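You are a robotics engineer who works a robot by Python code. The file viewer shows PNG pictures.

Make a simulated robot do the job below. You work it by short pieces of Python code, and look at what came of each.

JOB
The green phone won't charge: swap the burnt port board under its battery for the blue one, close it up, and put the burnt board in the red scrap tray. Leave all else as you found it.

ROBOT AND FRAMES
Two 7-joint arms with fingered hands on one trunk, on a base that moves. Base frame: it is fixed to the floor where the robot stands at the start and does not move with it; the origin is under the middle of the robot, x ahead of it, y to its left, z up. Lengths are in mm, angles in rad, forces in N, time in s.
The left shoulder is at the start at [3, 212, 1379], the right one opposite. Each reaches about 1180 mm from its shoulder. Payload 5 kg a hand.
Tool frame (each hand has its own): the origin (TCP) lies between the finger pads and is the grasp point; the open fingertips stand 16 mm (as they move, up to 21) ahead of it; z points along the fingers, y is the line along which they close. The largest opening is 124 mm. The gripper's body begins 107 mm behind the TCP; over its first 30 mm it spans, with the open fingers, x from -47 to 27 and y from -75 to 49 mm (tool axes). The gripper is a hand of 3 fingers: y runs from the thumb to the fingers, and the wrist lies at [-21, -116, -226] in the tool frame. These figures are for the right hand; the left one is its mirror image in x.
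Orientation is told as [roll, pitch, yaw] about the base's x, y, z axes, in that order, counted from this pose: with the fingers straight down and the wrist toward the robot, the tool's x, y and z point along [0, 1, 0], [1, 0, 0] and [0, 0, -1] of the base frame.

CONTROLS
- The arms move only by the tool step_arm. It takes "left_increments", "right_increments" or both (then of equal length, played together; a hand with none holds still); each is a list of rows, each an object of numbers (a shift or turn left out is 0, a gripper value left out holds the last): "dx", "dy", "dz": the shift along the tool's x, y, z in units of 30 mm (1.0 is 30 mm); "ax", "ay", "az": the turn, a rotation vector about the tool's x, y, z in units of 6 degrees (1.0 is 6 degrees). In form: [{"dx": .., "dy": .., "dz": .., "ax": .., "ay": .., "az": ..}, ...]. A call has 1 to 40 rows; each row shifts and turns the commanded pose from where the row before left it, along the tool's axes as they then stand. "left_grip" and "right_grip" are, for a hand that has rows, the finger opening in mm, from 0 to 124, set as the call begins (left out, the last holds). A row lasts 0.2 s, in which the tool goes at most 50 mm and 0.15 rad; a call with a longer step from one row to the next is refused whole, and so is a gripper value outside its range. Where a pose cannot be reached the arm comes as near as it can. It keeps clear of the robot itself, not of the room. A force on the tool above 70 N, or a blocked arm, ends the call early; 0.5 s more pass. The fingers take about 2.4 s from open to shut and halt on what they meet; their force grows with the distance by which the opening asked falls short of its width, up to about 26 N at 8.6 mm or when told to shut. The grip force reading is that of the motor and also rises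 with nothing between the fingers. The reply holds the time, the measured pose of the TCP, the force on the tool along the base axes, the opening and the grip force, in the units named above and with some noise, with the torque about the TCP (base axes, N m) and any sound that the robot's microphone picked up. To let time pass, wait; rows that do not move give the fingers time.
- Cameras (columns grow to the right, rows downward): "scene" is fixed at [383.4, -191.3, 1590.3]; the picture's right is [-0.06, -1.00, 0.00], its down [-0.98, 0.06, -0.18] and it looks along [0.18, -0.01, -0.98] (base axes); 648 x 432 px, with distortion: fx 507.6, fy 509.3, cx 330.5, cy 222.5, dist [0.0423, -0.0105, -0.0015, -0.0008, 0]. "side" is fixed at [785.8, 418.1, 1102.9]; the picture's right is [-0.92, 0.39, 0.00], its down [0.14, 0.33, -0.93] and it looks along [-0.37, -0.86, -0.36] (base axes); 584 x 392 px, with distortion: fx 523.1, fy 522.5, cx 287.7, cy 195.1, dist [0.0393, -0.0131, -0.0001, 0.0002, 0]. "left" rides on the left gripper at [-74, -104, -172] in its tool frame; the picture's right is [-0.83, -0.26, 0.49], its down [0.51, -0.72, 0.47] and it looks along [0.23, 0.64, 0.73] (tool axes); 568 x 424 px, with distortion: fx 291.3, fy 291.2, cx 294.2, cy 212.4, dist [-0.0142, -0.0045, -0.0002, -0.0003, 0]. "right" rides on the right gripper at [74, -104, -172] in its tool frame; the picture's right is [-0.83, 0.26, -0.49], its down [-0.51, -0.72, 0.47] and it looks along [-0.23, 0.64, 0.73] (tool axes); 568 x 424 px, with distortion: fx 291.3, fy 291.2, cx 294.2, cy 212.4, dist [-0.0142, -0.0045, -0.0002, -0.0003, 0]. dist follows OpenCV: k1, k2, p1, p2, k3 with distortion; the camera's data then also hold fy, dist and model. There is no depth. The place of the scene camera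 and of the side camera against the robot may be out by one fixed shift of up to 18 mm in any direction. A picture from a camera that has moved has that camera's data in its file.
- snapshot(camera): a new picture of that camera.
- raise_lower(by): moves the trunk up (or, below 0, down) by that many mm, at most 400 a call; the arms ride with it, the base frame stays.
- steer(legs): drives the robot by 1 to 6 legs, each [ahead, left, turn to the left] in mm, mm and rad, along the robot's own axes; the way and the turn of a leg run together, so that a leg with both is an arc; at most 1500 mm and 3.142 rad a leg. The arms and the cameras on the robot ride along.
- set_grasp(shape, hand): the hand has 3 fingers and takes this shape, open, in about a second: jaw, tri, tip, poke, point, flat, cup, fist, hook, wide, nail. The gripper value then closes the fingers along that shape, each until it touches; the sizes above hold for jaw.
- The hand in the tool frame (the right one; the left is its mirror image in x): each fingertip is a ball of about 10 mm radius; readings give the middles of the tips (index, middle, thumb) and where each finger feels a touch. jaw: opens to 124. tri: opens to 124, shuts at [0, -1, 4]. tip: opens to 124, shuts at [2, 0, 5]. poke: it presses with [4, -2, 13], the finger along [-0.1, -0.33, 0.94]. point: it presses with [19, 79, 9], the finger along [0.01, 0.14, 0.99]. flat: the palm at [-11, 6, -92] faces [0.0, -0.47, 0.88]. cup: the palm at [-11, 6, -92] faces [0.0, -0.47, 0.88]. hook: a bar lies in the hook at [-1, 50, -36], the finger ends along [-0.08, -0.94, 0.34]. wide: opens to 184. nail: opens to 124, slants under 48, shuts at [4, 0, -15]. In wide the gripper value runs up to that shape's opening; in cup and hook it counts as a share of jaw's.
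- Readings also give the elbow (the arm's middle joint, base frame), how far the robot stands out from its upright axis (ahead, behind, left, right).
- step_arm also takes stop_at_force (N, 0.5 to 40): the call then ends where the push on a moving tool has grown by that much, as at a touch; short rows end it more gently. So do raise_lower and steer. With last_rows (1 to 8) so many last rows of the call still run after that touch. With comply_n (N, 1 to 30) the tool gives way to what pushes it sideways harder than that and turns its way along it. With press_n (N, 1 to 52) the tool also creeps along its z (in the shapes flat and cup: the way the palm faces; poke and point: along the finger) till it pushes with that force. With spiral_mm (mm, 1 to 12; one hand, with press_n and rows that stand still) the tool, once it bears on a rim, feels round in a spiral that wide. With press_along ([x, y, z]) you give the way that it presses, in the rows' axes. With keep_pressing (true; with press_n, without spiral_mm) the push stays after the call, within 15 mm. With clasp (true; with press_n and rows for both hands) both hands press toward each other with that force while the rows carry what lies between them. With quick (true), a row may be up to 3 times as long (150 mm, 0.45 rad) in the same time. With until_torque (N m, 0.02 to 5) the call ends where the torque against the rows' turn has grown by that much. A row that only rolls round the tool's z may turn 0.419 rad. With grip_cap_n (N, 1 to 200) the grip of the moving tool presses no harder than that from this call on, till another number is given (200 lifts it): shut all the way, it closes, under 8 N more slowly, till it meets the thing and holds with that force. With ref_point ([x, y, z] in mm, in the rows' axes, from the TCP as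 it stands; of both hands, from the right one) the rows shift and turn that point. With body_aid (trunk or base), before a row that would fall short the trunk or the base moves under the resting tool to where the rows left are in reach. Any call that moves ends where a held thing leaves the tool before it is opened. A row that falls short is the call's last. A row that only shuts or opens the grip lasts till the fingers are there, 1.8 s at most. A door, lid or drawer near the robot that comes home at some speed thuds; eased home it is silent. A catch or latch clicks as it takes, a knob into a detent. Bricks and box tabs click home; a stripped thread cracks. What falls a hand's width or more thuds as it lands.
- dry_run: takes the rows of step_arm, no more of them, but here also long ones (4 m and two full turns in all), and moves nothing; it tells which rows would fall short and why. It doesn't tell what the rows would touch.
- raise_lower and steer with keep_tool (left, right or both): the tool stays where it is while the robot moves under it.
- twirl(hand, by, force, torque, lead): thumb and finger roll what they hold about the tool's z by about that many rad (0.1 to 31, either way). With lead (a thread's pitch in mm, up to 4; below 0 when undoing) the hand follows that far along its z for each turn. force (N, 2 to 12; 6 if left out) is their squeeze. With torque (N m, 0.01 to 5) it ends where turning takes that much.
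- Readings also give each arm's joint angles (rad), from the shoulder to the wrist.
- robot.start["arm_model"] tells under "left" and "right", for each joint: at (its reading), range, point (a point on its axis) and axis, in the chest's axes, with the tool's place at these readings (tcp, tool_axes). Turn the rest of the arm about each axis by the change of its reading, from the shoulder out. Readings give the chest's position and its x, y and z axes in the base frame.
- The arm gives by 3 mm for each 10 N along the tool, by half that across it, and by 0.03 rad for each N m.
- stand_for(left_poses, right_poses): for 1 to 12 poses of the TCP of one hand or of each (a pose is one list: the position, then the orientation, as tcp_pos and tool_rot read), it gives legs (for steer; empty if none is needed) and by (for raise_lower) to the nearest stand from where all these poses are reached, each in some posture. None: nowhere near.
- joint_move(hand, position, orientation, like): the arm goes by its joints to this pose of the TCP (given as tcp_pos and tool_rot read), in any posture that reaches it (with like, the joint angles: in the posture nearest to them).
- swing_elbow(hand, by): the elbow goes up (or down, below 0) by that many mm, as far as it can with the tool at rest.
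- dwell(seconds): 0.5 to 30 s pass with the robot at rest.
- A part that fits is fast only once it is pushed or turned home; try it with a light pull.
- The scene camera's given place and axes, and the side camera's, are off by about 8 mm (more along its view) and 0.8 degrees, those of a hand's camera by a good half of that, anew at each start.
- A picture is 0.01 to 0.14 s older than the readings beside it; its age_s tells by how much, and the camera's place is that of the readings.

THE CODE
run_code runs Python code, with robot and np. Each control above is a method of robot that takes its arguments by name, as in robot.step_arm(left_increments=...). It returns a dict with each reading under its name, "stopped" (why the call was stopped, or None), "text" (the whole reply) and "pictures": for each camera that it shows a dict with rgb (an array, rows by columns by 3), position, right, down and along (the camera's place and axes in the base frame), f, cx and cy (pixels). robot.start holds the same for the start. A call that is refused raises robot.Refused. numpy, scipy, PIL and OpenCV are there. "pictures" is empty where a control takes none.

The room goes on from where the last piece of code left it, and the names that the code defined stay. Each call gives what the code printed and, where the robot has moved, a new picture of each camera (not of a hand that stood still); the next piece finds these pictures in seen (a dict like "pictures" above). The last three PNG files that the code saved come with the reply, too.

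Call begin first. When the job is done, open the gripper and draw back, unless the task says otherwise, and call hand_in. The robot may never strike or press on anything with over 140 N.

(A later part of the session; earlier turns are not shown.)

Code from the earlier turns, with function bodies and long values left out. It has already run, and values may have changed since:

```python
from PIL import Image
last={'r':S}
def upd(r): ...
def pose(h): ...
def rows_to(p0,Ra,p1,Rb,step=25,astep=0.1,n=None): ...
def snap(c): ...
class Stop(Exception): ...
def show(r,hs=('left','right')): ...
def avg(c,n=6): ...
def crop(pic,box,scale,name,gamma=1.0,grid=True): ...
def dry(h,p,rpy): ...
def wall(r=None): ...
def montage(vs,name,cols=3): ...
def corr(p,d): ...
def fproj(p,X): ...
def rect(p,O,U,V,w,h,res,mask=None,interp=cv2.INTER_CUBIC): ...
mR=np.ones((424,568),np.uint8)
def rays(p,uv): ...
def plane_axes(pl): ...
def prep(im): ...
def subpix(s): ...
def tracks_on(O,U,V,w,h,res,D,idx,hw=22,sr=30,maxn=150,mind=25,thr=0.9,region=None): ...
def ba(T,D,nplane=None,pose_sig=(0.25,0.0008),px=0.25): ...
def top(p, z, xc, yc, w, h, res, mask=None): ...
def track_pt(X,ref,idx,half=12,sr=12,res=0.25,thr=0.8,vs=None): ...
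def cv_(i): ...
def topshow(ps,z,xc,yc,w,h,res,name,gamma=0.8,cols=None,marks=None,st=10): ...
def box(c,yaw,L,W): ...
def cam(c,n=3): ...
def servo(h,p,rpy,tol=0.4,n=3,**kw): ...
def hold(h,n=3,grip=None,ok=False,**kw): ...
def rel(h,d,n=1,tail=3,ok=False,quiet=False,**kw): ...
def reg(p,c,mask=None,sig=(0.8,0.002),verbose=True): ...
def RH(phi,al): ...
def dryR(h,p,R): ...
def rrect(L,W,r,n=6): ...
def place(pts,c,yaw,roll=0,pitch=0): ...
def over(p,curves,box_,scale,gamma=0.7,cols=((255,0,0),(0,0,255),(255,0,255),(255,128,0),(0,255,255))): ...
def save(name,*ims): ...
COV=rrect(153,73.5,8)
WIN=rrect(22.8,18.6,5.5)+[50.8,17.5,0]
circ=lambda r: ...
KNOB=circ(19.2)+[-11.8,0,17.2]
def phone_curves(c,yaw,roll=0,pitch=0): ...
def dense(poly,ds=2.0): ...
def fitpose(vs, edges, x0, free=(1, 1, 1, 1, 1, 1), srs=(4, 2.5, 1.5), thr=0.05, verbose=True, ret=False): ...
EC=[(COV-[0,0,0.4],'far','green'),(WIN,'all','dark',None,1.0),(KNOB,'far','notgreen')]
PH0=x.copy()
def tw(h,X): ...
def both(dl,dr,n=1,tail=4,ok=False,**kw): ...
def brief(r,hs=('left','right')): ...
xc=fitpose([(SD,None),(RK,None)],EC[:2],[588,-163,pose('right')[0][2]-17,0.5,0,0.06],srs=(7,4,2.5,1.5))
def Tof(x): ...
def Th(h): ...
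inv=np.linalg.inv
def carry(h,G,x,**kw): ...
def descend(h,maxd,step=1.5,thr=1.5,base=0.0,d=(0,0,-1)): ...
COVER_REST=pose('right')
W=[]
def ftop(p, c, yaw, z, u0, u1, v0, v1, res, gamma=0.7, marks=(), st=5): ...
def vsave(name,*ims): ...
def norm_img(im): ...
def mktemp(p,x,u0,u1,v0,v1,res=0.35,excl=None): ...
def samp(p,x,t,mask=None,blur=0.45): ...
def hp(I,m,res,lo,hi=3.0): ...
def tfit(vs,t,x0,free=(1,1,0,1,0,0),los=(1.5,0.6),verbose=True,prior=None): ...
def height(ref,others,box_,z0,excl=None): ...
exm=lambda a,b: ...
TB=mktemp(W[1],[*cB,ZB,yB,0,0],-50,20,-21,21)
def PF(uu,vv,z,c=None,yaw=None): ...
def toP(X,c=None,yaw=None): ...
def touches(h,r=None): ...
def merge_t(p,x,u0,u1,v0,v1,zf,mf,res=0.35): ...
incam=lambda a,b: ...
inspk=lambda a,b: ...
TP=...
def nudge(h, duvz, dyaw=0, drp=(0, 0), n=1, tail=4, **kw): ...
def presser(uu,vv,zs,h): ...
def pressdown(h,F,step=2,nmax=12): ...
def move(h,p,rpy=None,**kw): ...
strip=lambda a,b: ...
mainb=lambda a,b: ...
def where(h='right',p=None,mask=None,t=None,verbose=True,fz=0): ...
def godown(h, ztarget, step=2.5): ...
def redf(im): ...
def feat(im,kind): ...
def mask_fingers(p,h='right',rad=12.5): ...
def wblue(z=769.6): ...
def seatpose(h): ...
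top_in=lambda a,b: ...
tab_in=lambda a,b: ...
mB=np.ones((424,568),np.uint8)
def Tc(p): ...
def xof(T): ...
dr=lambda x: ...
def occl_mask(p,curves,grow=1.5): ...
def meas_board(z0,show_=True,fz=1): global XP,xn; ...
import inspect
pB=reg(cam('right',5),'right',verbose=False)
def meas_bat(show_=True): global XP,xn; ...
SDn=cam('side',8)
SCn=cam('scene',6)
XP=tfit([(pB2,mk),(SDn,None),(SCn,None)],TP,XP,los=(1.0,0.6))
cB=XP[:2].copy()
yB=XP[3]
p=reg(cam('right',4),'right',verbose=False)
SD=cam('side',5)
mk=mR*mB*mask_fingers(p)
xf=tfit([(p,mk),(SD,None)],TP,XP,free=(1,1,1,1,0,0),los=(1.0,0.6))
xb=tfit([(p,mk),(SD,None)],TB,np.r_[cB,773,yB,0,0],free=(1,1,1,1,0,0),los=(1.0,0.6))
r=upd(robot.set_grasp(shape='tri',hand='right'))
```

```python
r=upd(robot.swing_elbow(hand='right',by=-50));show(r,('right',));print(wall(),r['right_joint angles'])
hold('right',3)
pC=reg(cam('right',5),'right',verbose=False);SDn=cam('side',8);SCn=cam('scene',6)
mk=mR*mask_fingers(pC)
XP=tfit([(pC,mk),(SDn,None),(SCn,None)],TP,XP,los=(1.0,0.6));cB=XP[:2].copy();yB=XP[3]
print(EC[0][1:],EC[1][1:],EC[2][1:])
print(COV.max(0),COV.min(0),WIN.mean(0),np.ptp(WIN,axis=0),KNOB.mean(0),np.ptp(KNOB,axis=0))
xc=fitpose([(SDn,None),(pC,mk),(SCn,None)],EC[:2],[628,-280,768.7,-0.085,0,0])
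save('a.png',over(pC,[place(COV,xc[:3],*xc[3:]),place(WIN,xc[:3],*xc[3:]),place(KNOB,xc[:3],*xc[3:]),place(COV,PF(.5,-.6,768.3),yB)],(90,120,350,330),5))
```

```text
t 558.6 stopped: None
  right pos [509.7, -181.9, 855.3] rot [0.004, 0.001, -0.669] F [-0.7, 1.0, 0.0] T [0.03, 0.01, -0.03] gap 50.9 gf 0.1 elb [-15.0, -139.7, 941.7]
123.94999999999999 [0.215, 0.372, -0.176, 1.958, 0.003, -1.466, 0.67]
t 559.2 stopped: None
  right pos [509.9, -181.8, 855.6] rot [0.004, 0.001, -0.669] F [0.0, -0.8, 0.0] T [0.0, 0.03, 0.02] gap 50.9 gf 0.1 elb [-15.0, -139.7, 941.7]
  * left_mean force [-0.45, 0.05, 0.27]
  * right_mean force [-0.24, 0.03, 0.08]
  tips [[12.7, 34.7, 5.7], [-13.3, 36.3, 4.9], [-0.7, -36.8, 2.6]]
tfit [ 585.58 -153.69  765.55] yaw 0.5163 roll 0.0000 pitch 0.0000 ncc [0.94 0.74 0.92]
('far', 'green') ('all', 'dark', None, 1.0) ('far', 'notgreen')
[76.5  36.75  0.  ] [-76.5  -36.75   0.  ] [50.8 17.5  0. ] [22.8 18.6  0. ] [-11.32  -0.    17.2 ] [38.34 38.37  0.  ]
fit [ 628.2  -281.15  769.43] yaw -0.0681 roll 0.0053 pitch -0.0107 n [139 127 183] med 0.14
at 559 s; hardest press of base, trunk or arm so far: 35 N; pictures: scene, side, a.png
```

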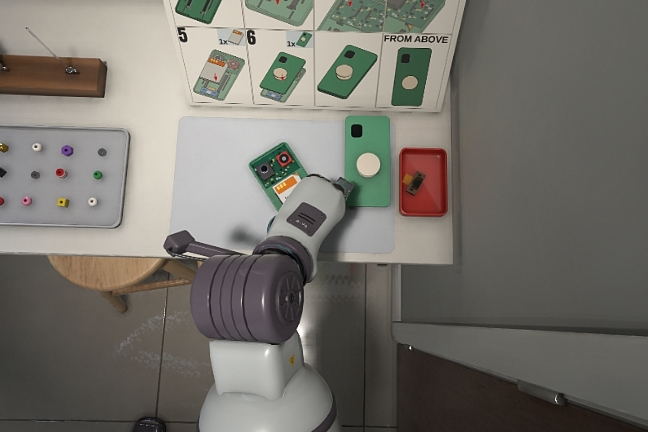

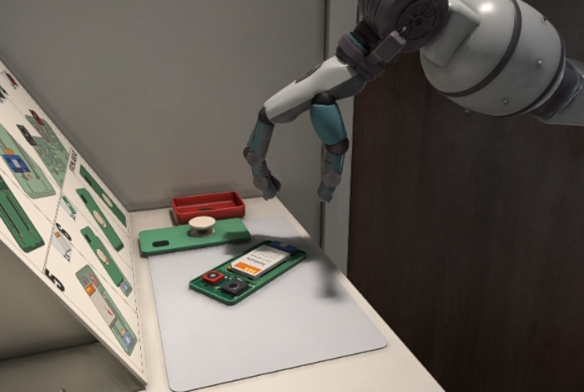

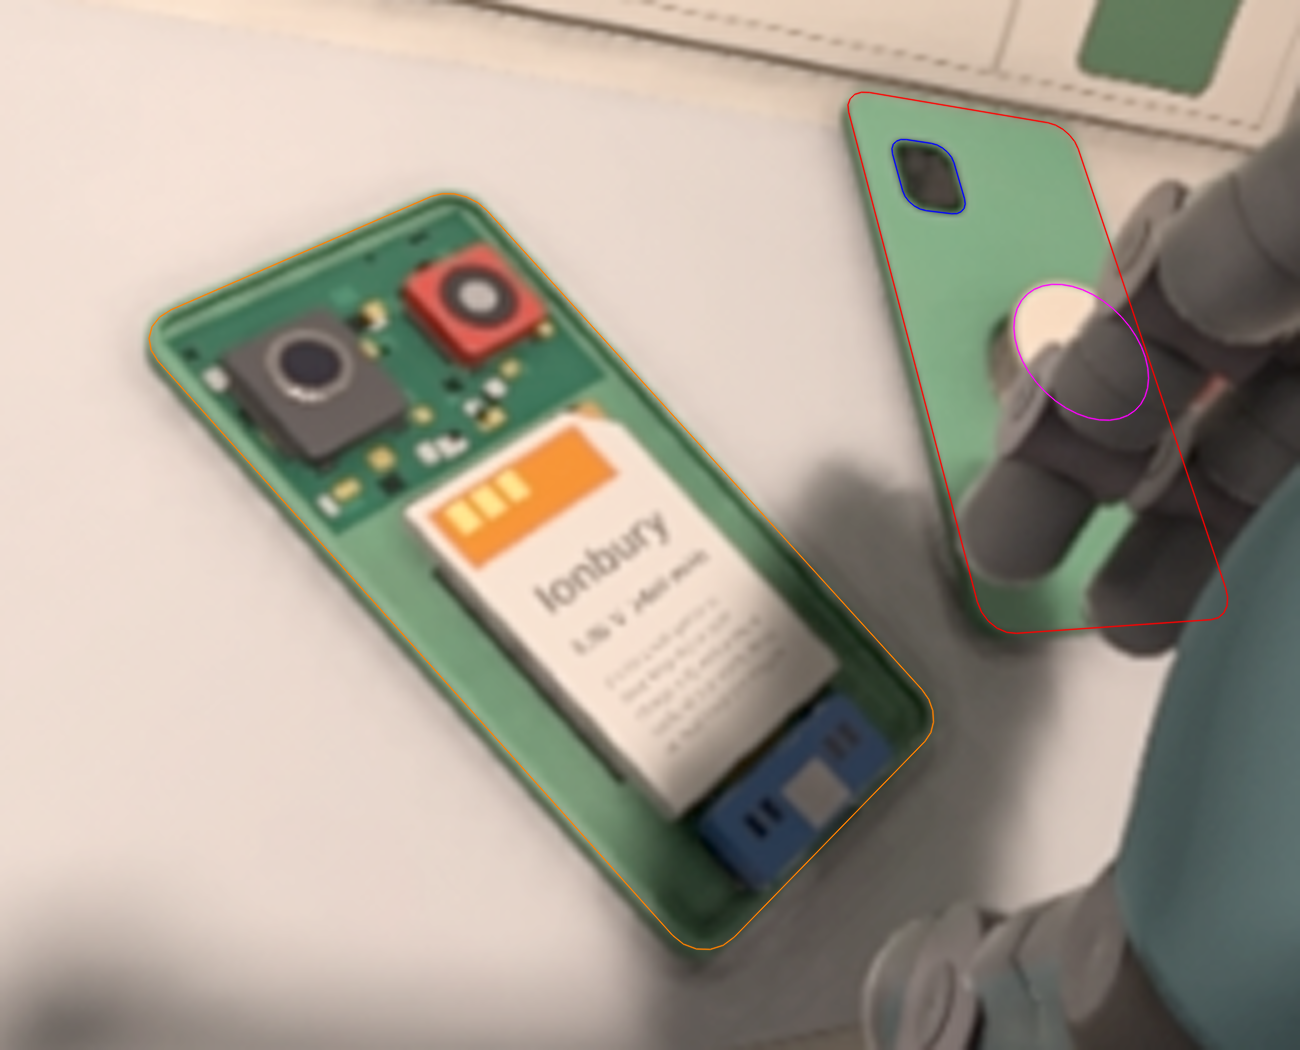

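```python
ims=[]
for q,x0 in ((pC,XP),(pB,[586.5,-155,765.55,0.52,0,0]),(W[0],None)):
    if x0 is None: continue
    xx=tfit([(q,mR*mB)],TP,x0,los=(1.0,0.6))
    ims.append(ftop(q,xx[:2],xx[3],768.3,-85,85,-45,45,0.12,marks=[COV[:,:2]+[.5,-.6]]))
    o_=fitpose([(q,mR)],[(COV,'far','green'),(COV-[0,0,5.0],'near','green')],np.r_[PF(.5,-.6,768.3,xx,xx[3]),xx[3],0,0],free=(1,1,0,1,0,0))
    print(toP(o_[:3],xx,xx[3]),o_[3]-xx[3])
o_=fitpose([(pC,mk),(SDn,None),(SCn,None)],[(COV,'far','green'),(COV-[0,0,5.0],'near','green')],np.r_[PF(.5,-.6,768.3),yB,0,0],free=(1,1,1,1,0,0));print(toP(o_[:3]),o_[3]-yB)
o_=fitpose([(pC,mk),(SDn,None),(SCn,None)],[(COV,'far','green')],np.r_[PF(.5,-.6,768.3),yB,0,0],free=(1,1,1,1,0,0));print(toP(o_[:3]),o_[3]-yB)
Image.fromarray(np.vstack(ims)).save('a.png')
```

```text
tfit [ 585.64 -153.74  765.55] yaw 0.5178 roll 0.0000 pitch 0.0000 ncc [0.94]
fit [ 586.   -154.39  768.3 ] yaw 0.5127 roll 0.0000 pitch 0.0000 n [211] med 0.23
[[ -0.01  -0.74 768.3 ]] -0.005092486295381726
tfit [ 586.57 -154.81  765.55] yaw 0.5214 roll 0.0000 pitch 0.0000 ncc [0.9]
fit [ 587.09 -155.54  768.3 ] yaw 0.5163 roll 0.0000 pitch 0.0000 n [182] med 0.25
[[  0.08  -0.89 768.3 ]] -0.005127048819737912
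fit [ 586.14 -154.32  768.26] yaw 0.5143 roll 0.0000 pitch 0.0000 n [212 188  73] med 0.31
[[  0.18  -0.83 768.26]] -0.0019724910953361485
fit [ 585.77 -153.49  768.05] yaw 0.5102 roll 0.0000 pitch 0.0000 n [143  77  66] med 0.18
[[  0.26   0.08 768.05]] -0.006092263923962116
at 559 s; hardest press of base, trunk or arm so far: 35 N; pictures: a.png
```

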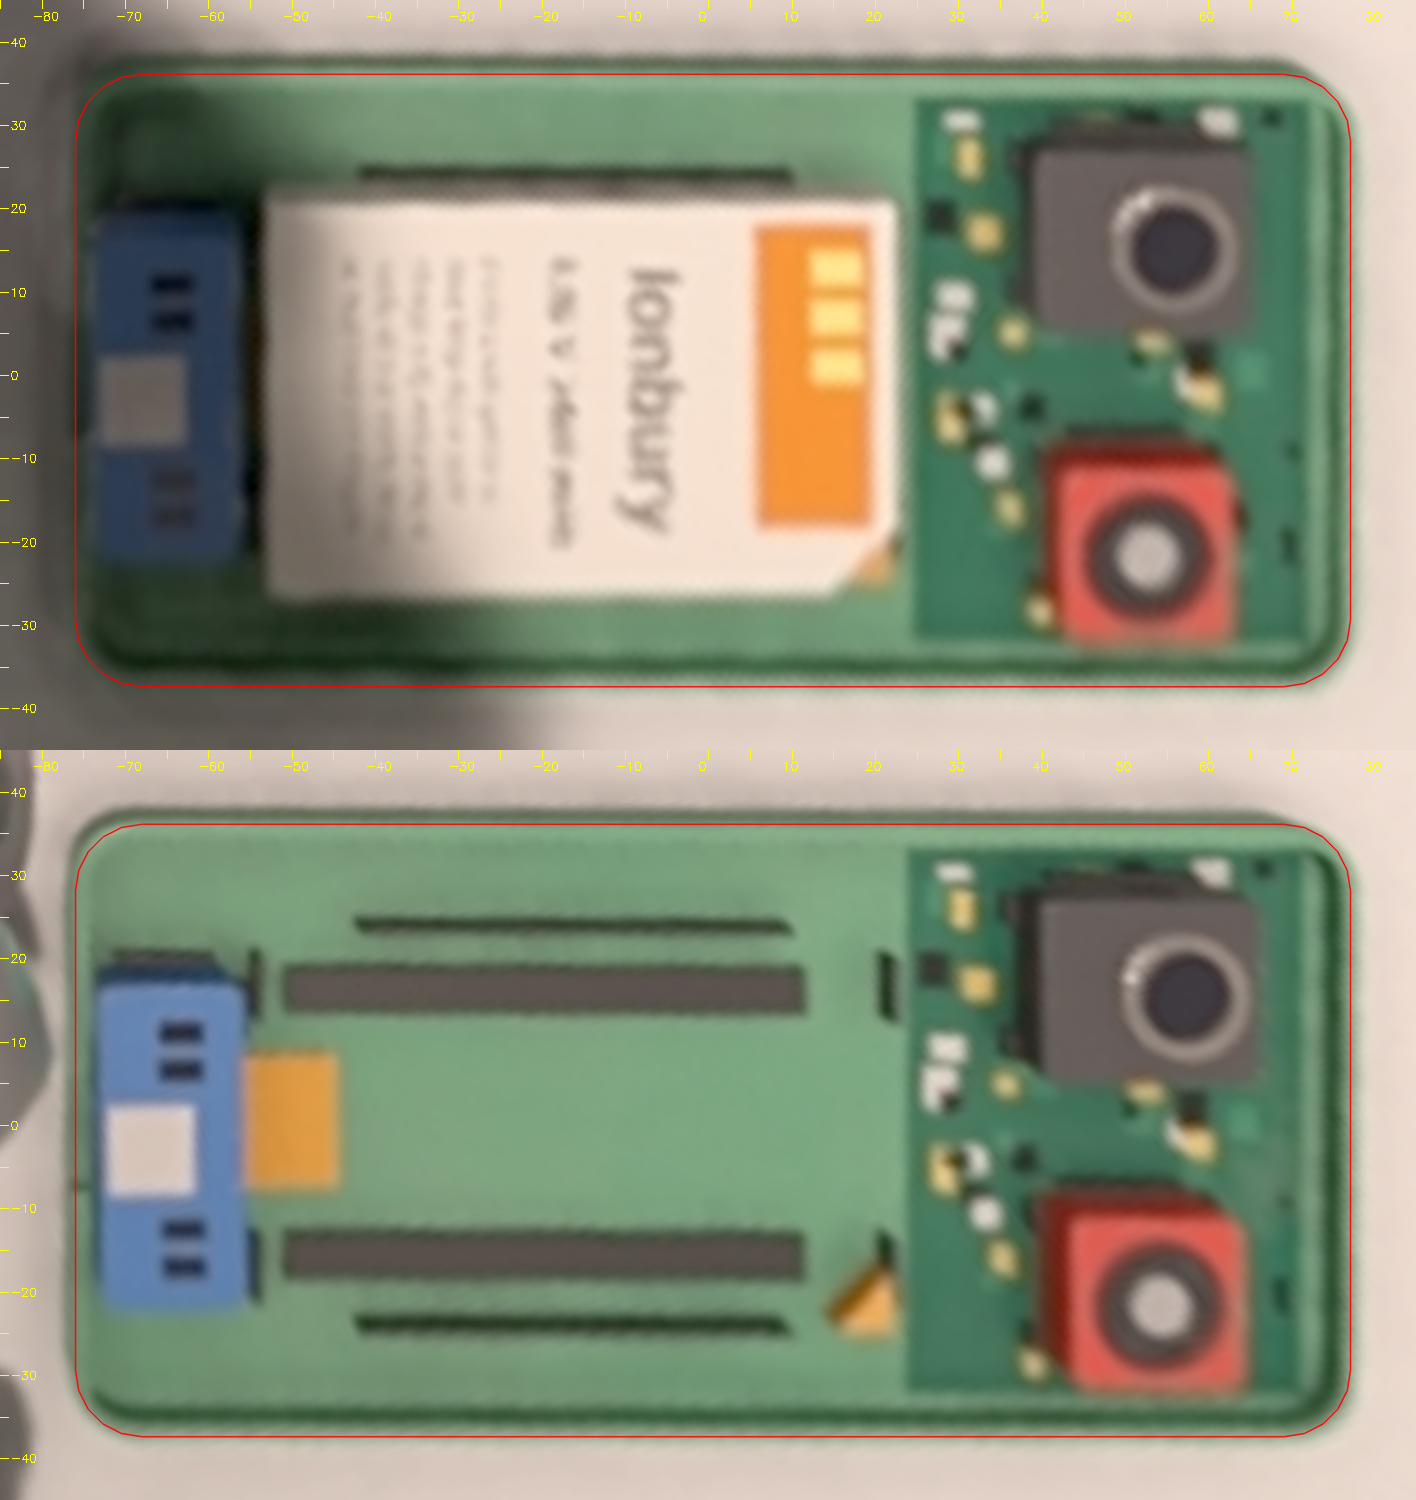

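```python
BC=np.array([0.3,-0.6]);BY=-0.003
kn=place(KNOB.mean(0)[None],xc[:3],xc[3])[0];print(kn)
def safe_move(p,rpy,**kw):
    for k in range(4):
        try: return move('right',p,rpy,**kw)
        except Stop as ex:
            if 'wall' not in str(ex): raise
            upd(robot.swing_elbow(hand='right',by=-35));print('elbow in',wall())
    raise Stop('wall')
safe_move([kn[0]-40,kn[1]+50,850],[0,0,-0.78],quiet=True);print(wall())
if wall()<100: upd(robot.swing_elbow(hand='right',by=-30));print(wall())
safe_move([kn[0]-0.5,kn[1],820],[0,0,-0.78],tail=4);print(wall(),last['r']['right_joint angles'])
p=reg(cam('right',4),'right',verbose=False);SD=cam('side',5)
c=fproj(SD,kn[None])[0].astype(int)
save('a.png',over(p,[place(COV,xc[:3],*xc[3:]),place(KNOB,xc[:3],*xc[3:])],(180,140,400,360),4),over(SD,[place(KNOB,xc[:3],*xc[3:])],(c[0]-70,c[1]-70,c[0]+70,c[1]+45),7,0.6))
```

```text
[ 616.91 -280.38  786.63]
134.06100000000004
t 562.9 stopped: None
  right pos [616.0, -281.3, 818.7] rot [0.004, 0.002, -0.78] F [0.1, -0.8, -0.9] T [0.0, 0.01, -0.04] gap 50.9 gf 0.1 elb [86.8, -149.4, 964.7]
  * left_mean force [-0.02, -0.05, 0.03]
  * right_mean force [0.2, -0.13, -0.04]
123.412 [0.449, 0.337, -0.152, 1.536, -0.01, -1.309, 0.663]
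at 563 s; hardest press of base, trunk or arm so far: 35 N; pictures: scene, right, side, a.png
```

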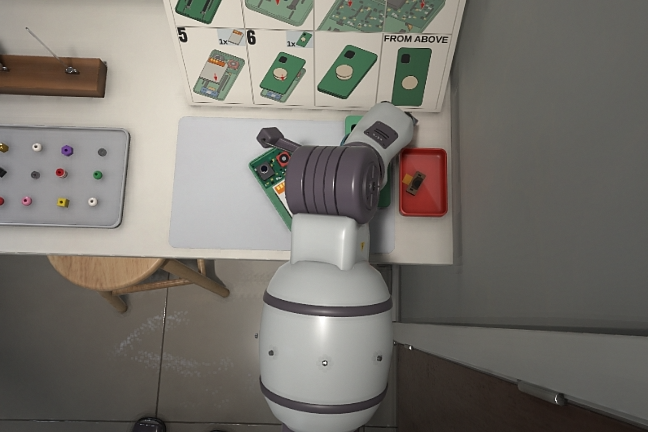

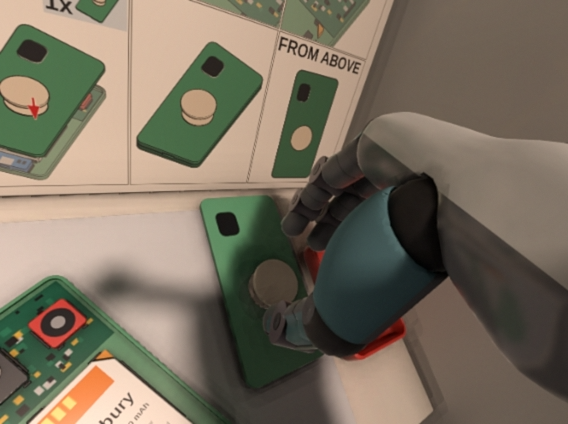

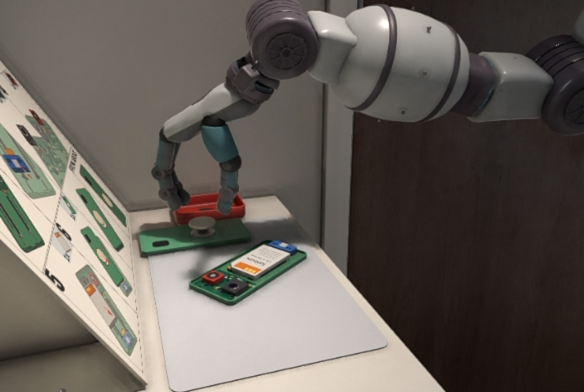

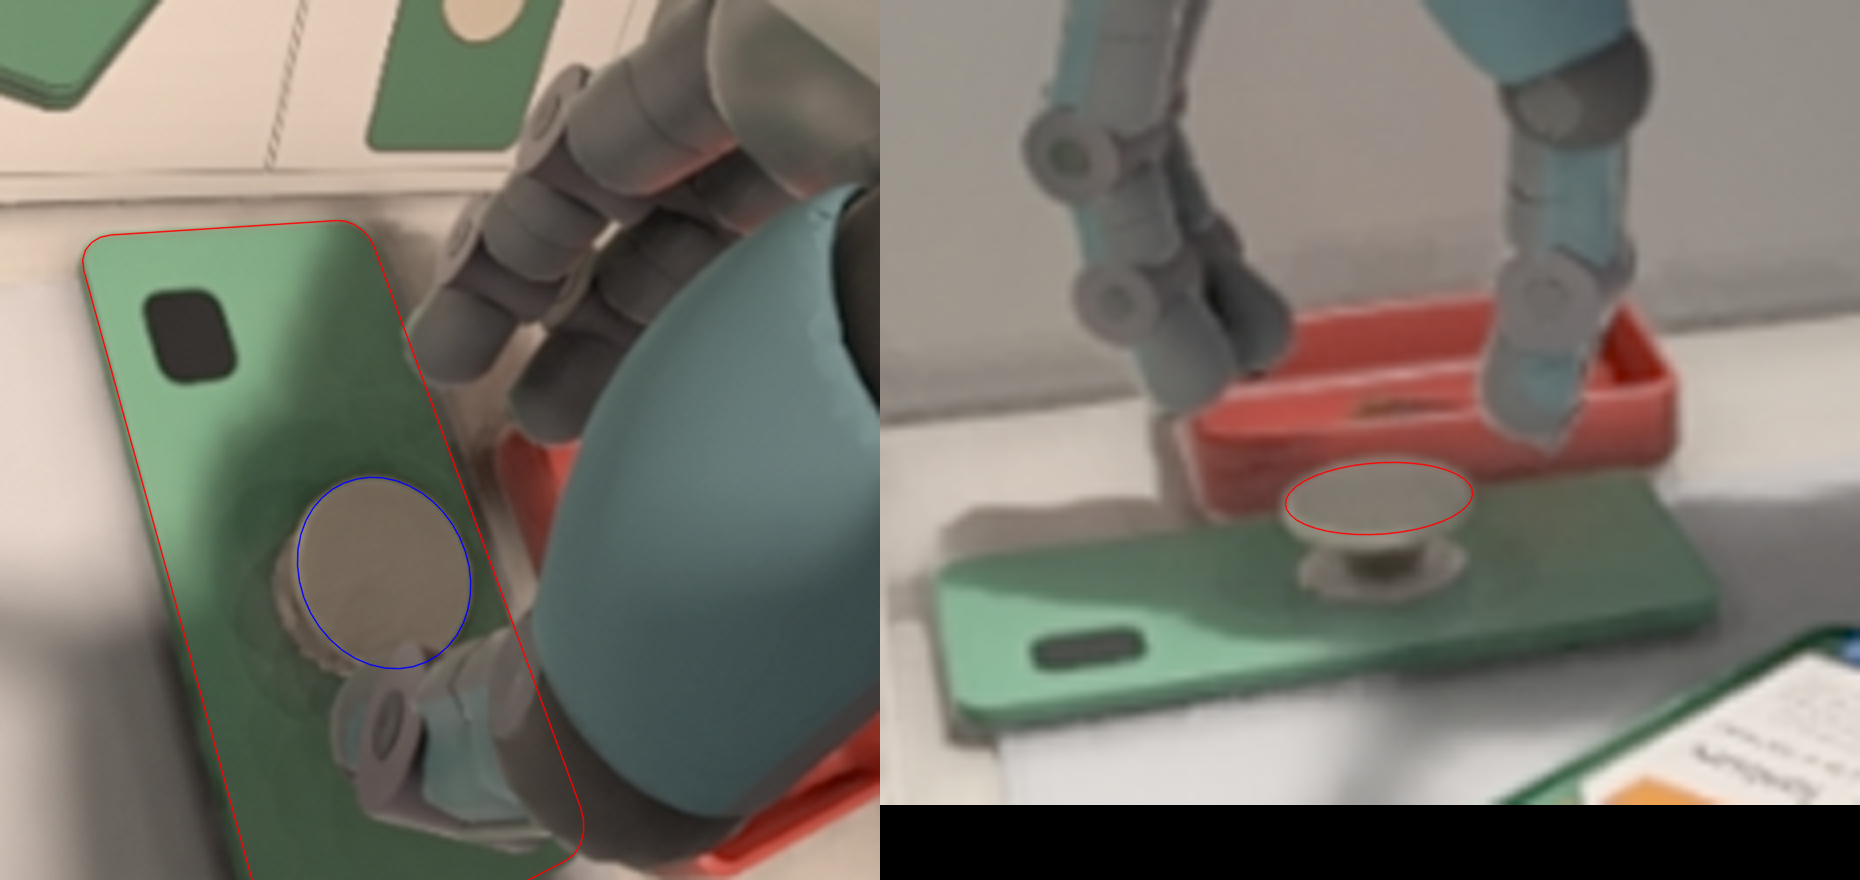

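```python
move('right',[615.7,-279.6,794],[0,0,-0.78],step=6,tail=3);print(wall())
r=godown('right',785.6,step=2.2)
p=reg(cam('right',4),'right',verbose=False);SD=cam('side',5)
save('a.png',over(p,[place(COV,xc[:3],*xc[3:]),place(KNOB,xc[:3],*xc[3:])],(180,140,400,360),4),over(SD,[place(KNOB,xc[:3],*xc[3:])],(c[0]-70,c[1]-70,c[0]+70,c[1]+45),7,0.6))
```

```text
t 564.6 stopped: None
  right pos [617.8, -278.0, 795.3] rot [0.004, 0.002, -0.78] F [0.4, -0.2, 0.4] T [0.0, -0.01, 0.01] gap 50.9 gf 0.1 elb [86.6, -142.9, 961.1]
  * left_mean force [0.12, 0.34, -0.03]
  * right_mean force [0.11, 0.3, -0.3]
129.89399999999998
  r [617.7, -277.7, 794.4] [0.004, 0.002, -0.78] Fm [0.3, 0.26, 0.1] T [0.01, -0.02, 0.02] gap 50.9 gf 0.0 None
  r [618.1, -277.4, 791.7] [0.004, 0.002, -0.78] Fm [-0.23, -0.34, -0.03] T [0.01, -0.01, 0.01] gap 50.9 gf 0.1 None
  r [617.0, -277.3, 789.7] [0.004, 0.002, -0.78] Fm [-0.25, 0.01, -0.06] T [-0.01, -0.03, -0.02] gap 50.9 gf 0.0 None
  r [616.2, -278.2, 788.3] [0.004, 0.002, -0.78] Fm [0.26, 0.06, -0.03] T [0.02, -0.05, -0.01] gap 50.9 gf 0.1 None
  r [617.7, -277.6, 786.6] [0.004, 0.002, -0.78] Fm [0.08, -0.37, 0.99] T [0.01, -0.02, 0.03] gap 50.9 gf 0.2 [[17.7, 36.4, 15.5], None, [5.0, -42.3, 16.0]]
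   z est 786.00
at 570 s; hardest press of base, trunk or arm so far: 35 N; pictures: scene, right, side, a.png
```

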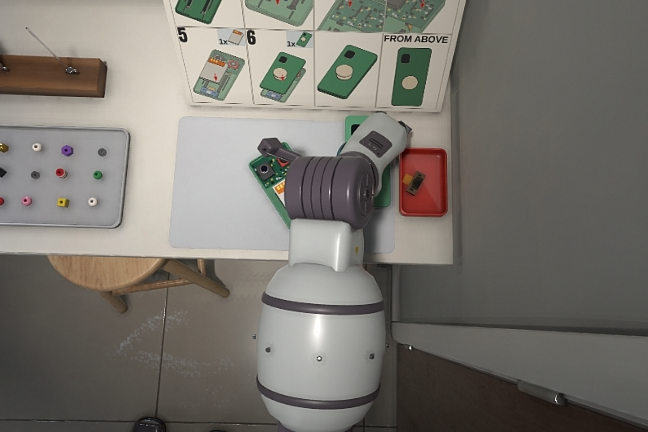

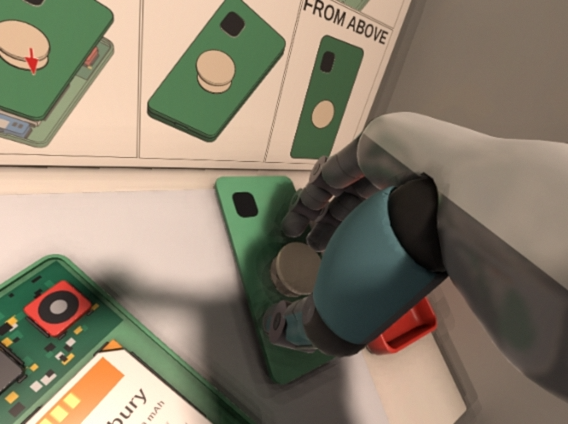

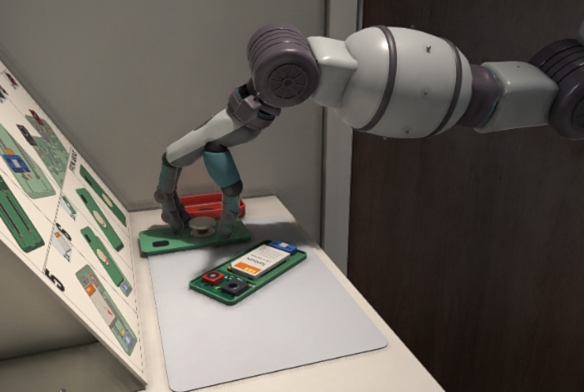

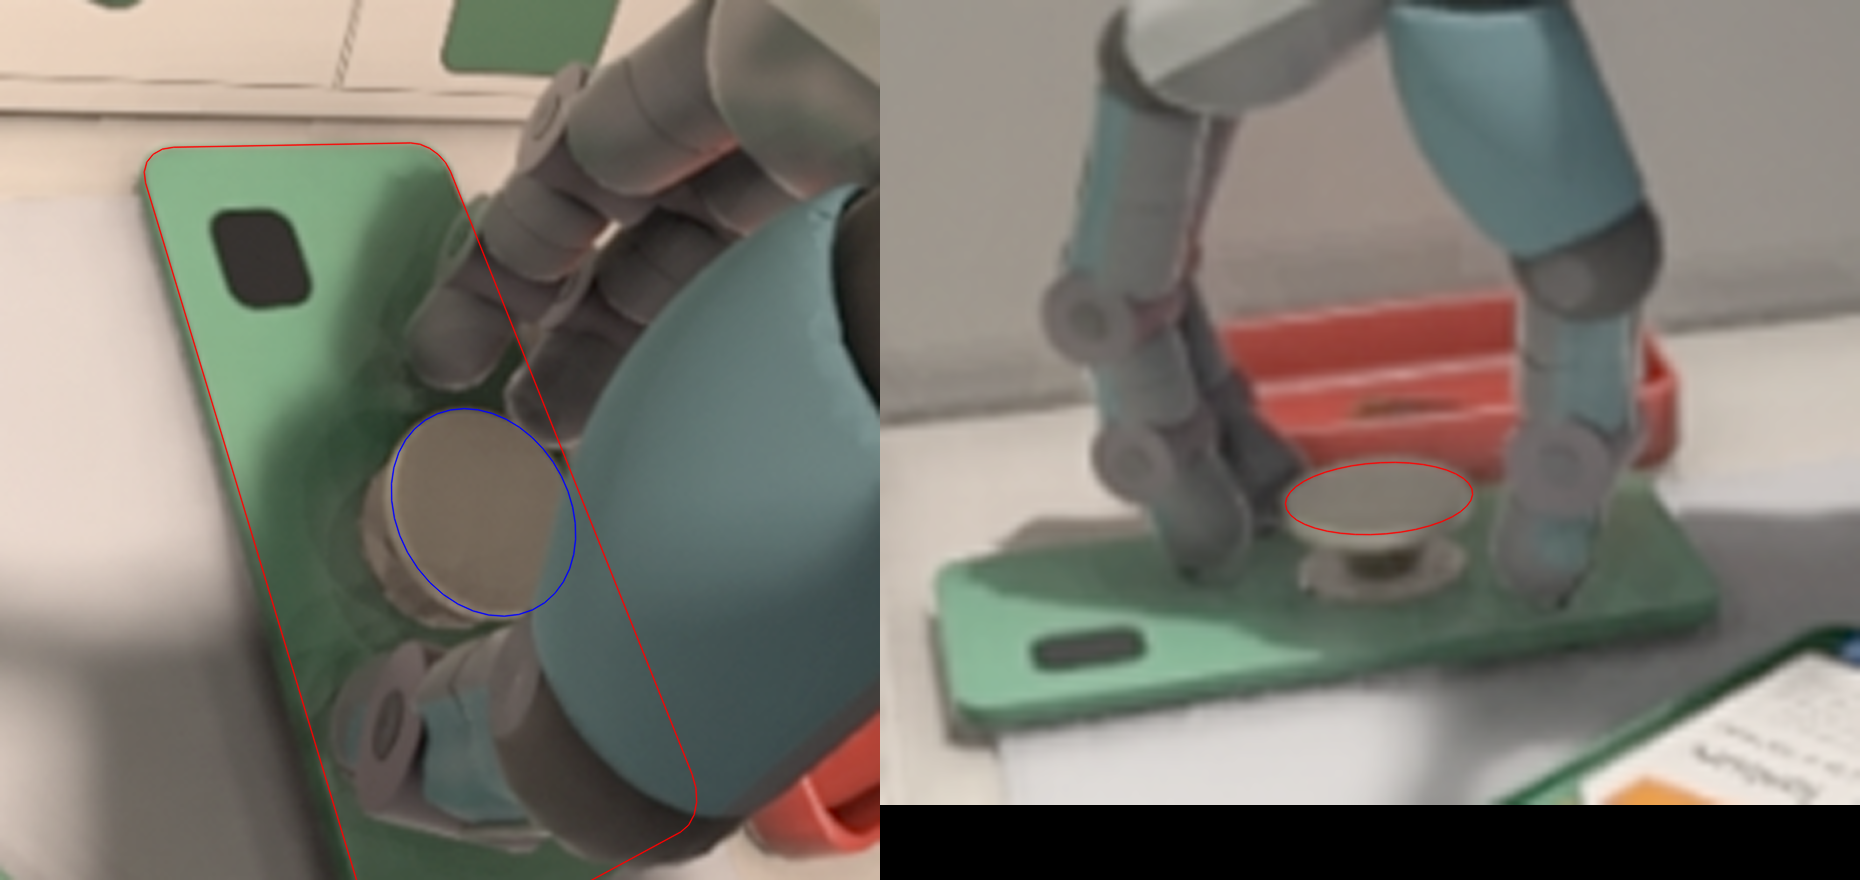

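```python
rel('right',np.array([-1.3,-1.6,0.7]),2,tail=3)
hold('right',10,grip=0,grip_cap_n=20)
p=reg(cam('right',4),'right',verbose=False);SD=cam('side',5)
mkt=mR*mask_fingers(p)
xc2=fitpose([(SD,None),(p,mkt)],EC[:2],xc)
save('a.png',over(p,[place(COV,xc2[:3],*xc2[3:]),place(KNOB,xc2[:3],*xc2[3:])],(180,140,400,400),3),over(SD,[place(COV,xc2[:3],*xc2[3:])],(c[0]-70,c[1]-70,c[0]+70,c[1]+45),7,0.6))
```

```text
t 571.2 stopped: None
  right pos [617.7, -278.0, 785.9] rot [0.004, 0.002, -0.78] F [1.1, -0.4, 0.8] T [0.0, 0.01, -0.01] gap 50.9 gf 0.1 elb [86.1, -145.2, 963.0]
  * left_mean force [0.22, -0.1, 0.04]
  * right_mean force [0.15, 0.01, 0.08]
t 573.6 stopped: None
  right pos [616.3, -278.4, 785.5] rot [0.004, 0.002, -0.78] F [-1.4, 0.7, -0.9] T [0.0, -0.01, 0.01] gap 28.0 gf 16.7 elb [85.6, -141.1, 961.1]
  * left_mean force [0.26, -0.01, 0.13]
  * right_mean force [0.09, -0.17, 0.23]
  * right_touch [[9.1, 17.7, 6.0], [-9.5, 17.1, 2.8], [0.5, -19.3, 3.9]]
  tips [[13.3, 21.8, 4.9], [-12.1, 23.1, 4.1], [0.4, -26.1, 3.5]]
fit [ 627.5  -281.2   770.16] yaw -0.0606 roll -0.0017 pitch -0.0027 n [144 118] med 0.12
at 574 s; hardest press of base, trunk or arm so far: 35 N; pictures: scene, right, side, a.png
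```

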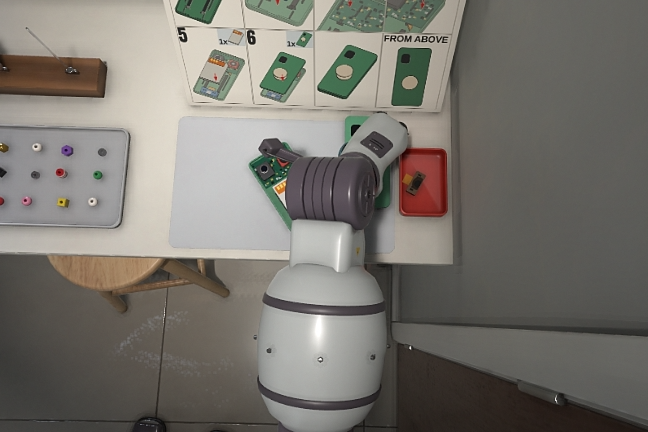

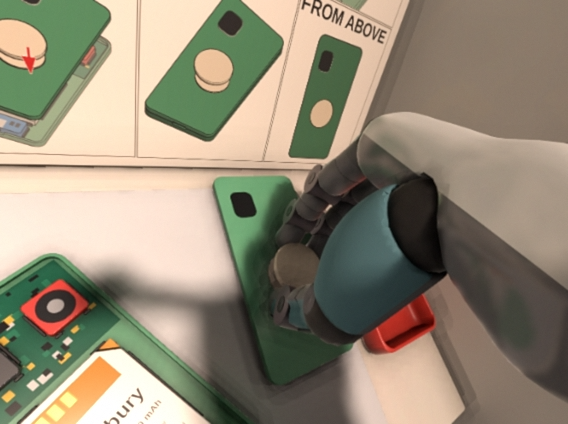

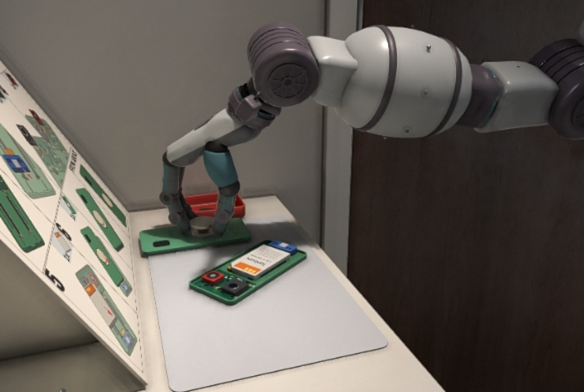

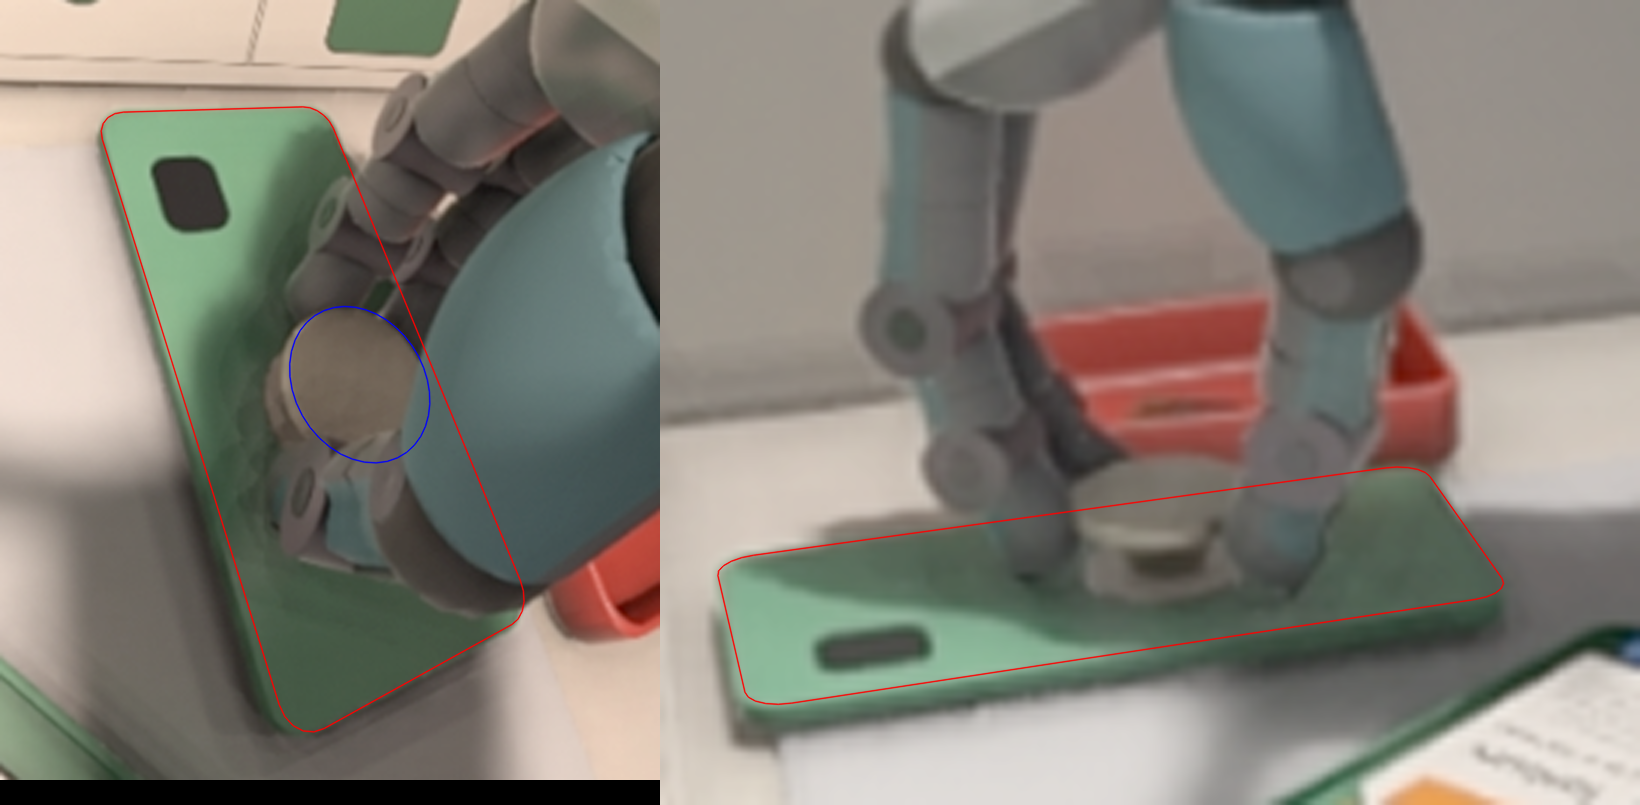

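```python
nudge('right',[0,0,8],n=4,tail=1)
nudge('right',[0,0,22],n=4,tail=4)
p=reg(cam('right',4),'right',verbose=False);SD=cam('side',5);mkt=mR*mask_fingers(p)
xc3=fitpose([(SD,None),(p,mkt)],EC[:2],xc2+[0,0,30,0,0,0])
Ccov=inv(Tc(p))@Tof(xc3);G=inv(Th('right'))@Tof(xc3)
def carry_safe(x,**kw):
    T=Tof(x)@inv(G);return safe_move(T[:3,3],T[:3,:3],**kw)
tc=PF(BC[0],BC[1],800)
carry_safe(np.r_[605,-205,800,0.15,0,0],step=10,astep=0.05,quiet=True);print(wall())
if wall()<110: upd(robot.swing_elbow(hand='right',by=-25));print(wall())
carry_safe(np.r_[tc,yB+BY,0,0],step=10,astep=0.05,tail=4);print(wall(),last['r']['right_joint angles'])
```

```text
r [616.5, -280.2, 793.9] [0.004, 0.002, -0.78] Fm None T [0.02, 0.01, -0.06] gap 28.0 gf 16.6 [[10.0, 18.2, 6.2], [-9.9, 17.4, 3.1], [1.5, -18.6, 2.5]]
  r [616.5, -279.9, 815.7] [0.004, 0.002, -0.78] Fm [0.04, 0.06, -0.45] T [-0.01, 0.01, 0.01] gap 28.0 gf 16.2 [[8.9, 17.5, 5.8], [-9.5, 17.1, 3.3], [1.5, -18.9, 2.5]]
fit [ 627.81 -281.69  799.08] yaw -0.0760 roll 0.0000 pitch -0.0197 n [147 115] med 0.12
124.07699999999997
t 583.0 stopped: None
  right pos [576.3, -157.5, 817.4] rot [-0.006, 0.016, -0.184] F [-0.4, 0.9, -0.5] T [-0.01, 0.03, 0.0] gap 26.9 gf 19.8 elb [25.7, -180.6, 961.5]
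  * left_mean force [-0.09, -0.11, 0.23]
  * right_mean force [-0.24, -0.18, 0.03]
  * right_touch [[9.0, 18.2, 5.1], [-11.5, 18.0, 4.5], [0.6, -19.2, 2.9]]
86.71299999999997 [0.339, 0.44, -0.286, 1.747, 0.323, -1.225, 0.279]
at 583 s; hardest press of base, trunk or arm so far: 35 N; pictures: scene, right, side
```

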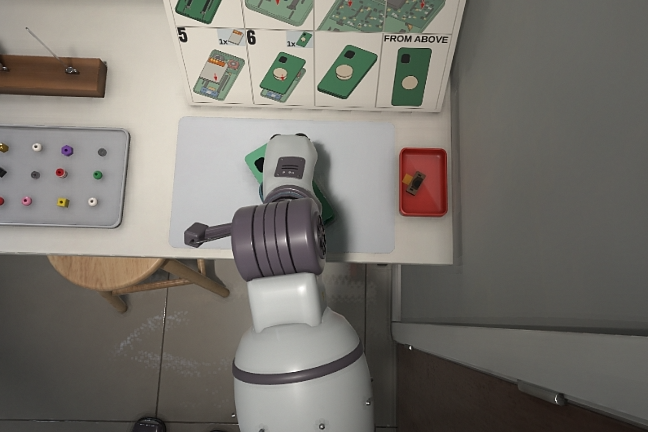

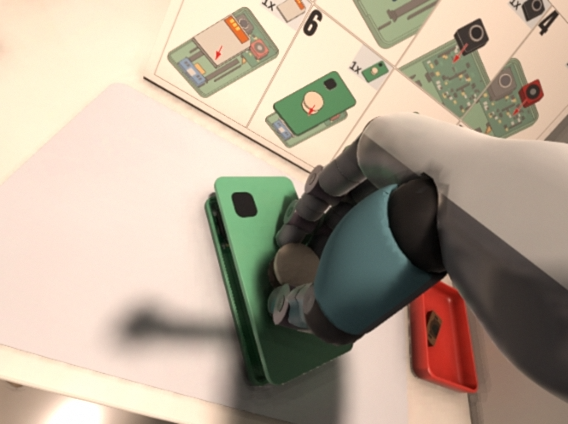

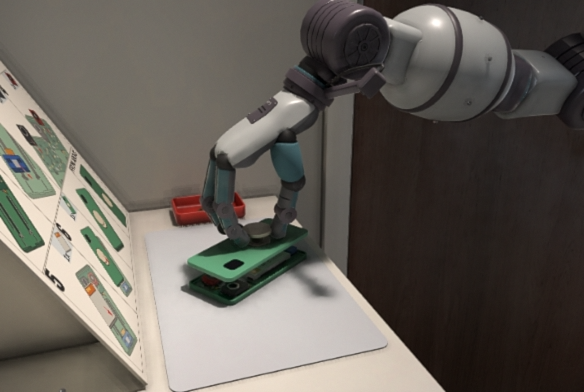

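```python
def meas_cov(show_=True):
    global xcv
    p=reg(cam('right',4),'right',verbose=False);SD=cam('side',6);SC=cam('scene',5);mkt=mR*mask_fingers(p)
    x0=xof(Tc(p)@Ccov)
    xcv=fitpose([(SD,None),(p,mkt),(SC,None)],EC[:2],x0)
    x1=fitpose([(p,mkt)],EC[:2],xcv,free=(1,1,0,1,0,0),verbose=False)
    x2=fitpose([(SC,None)],EC[:2],xcv,free=(1,1,0,1,0,0),verbose=False)
    x3=fitpose([(SD,None)],EC[:2],xcv,free=(1,1,0,1,0,0),verbose=False)
    for nm,x in (('all',xcv),('hand',x1),('scene',x2),('side',x3)): print('  ERR',nm,toP(x[:3])[0]-[*BC,775.0],'yaw %.4f'%(x[3]-yB-BY))
    if show_:
        cu=[place(COV,xcv[:3],*xcv[3:]),place(COV,PF(*BC,768.3),yB+BY)]
        c=fproj(SD,PF(0,0,775)[None])[0].astype(int);c2=fproj(SC,PF(0,0,775)[None])[0].astype(int)
        save('a.png',over(p,cu,(190,160,370,400),4,0.55),over(SD,cu,(c[0]-68,c[1]-50,c[0]+68,c[1]+45),8,0.55))
    return p,SD,SC
p,SD,SC=meas_cov()
```

```text
fit [ 586.06 -151.89  801.18] yaw 0.5047 roll 0.0051 pitch 0.0133 n [144 119  97] med 0.13
  ERR all [ 1.01  1.93 26.18] yaw -0.0086
  ERR hand [ 1.02  1.51 26.18] yaw -0.0018
  ERR scene [ 1.32  2.01 26.18] yaw -0.0086
  ERR side [ 1.06  1.74 26.18] yaw -0.0024
at 583 s; hardest press of base, trunk or arm so far: 35 N; pictures: a.png
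```

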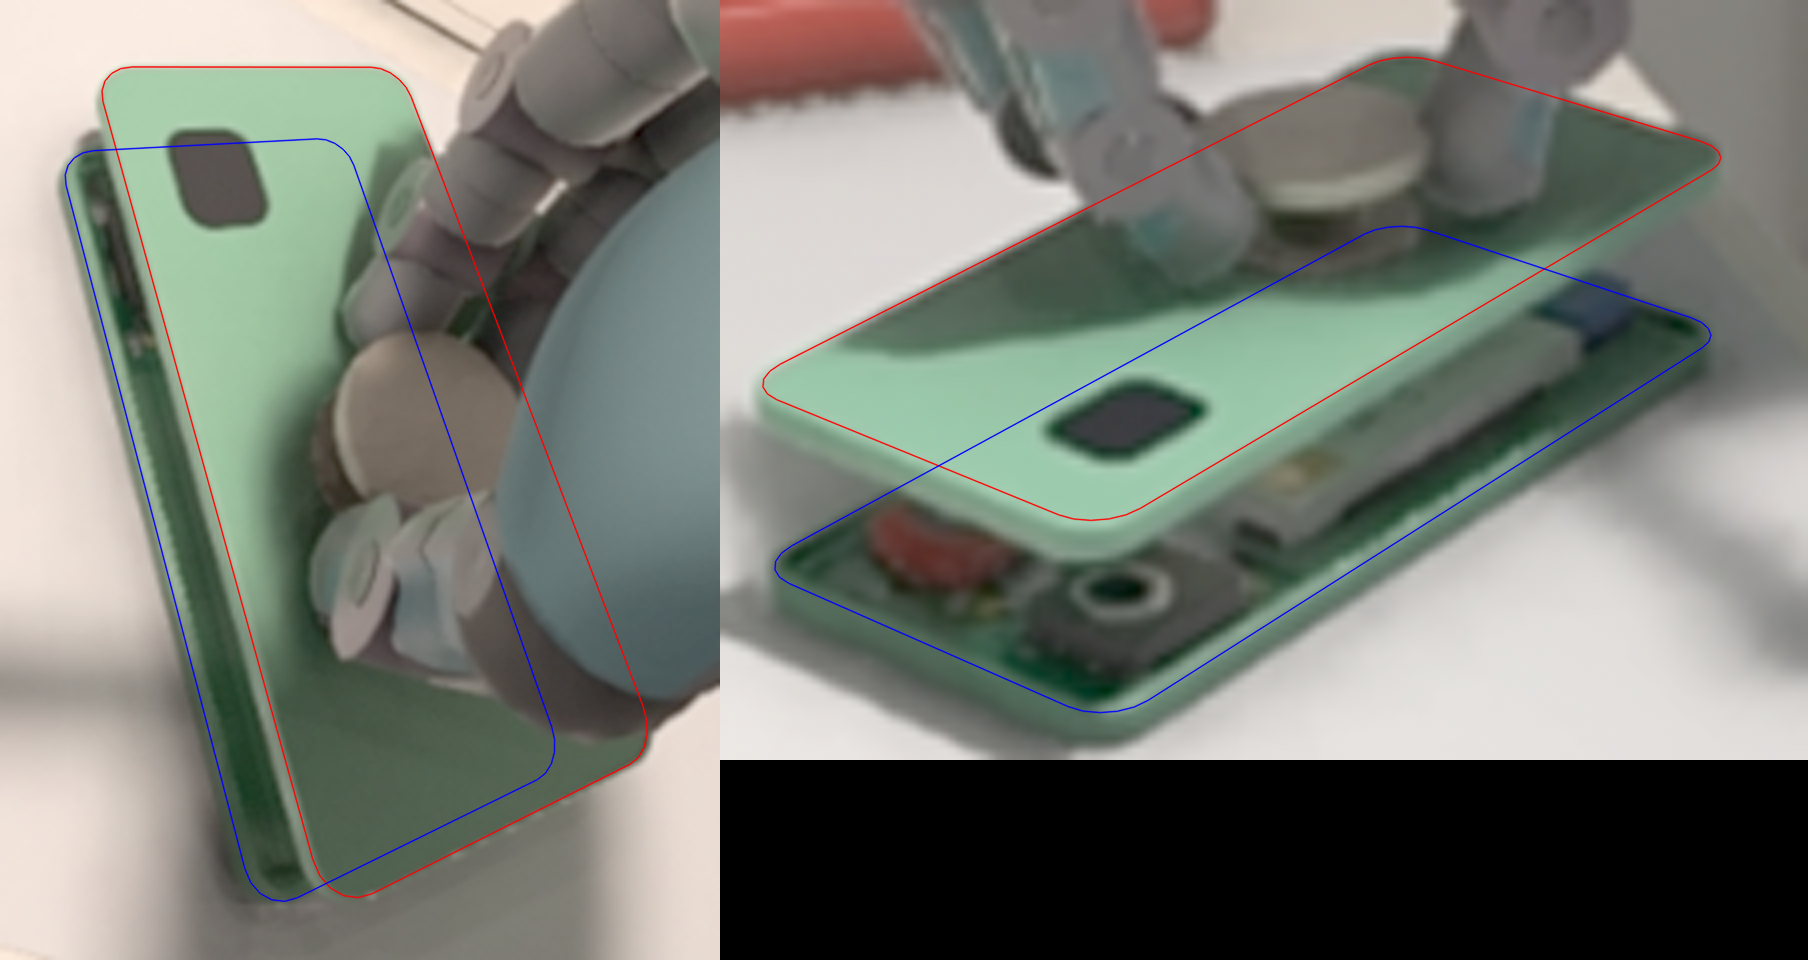

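```python
nudge('right',[-1.0,-1.4,-17],dyaw=0.003,drp=(0,-0.01),n=8,tail=5)
p,SD,SC=meas_cov();print(wall())
```

```text
r [573.3, -158.4, 801.6] [0.002, 0.01, -0.184] Fm [-0.11, -0.05, -0.36] T [0.01, -0.01, -0.02] gap 27.0 gf 20.7 [[9.0, 17.8, 4.7], [-12.4, 17.6, 5.4], [0.5, -18.9, 3.2]]
fit [ 584.13 -153.26  784.69] yaw 0.5041 roll 0.0025 pitch 0.0060 n [144 119 110] med 0.13
  ERR all [-1.35  1.69  9.69] yaw -0.0092
  ERR hand [-1.41  1.53  9.69] yaw -0.0063
  ERR scene [-0.78  1.72  9.69] yaw -0.0083
  ERR side [-1.35  1.69  9.69] yaw -0.0082
92.89100000000002
at 586 s; hardest press of base, trunk or arm so far: 35 N; pictures: scene, right, side, a.png
```

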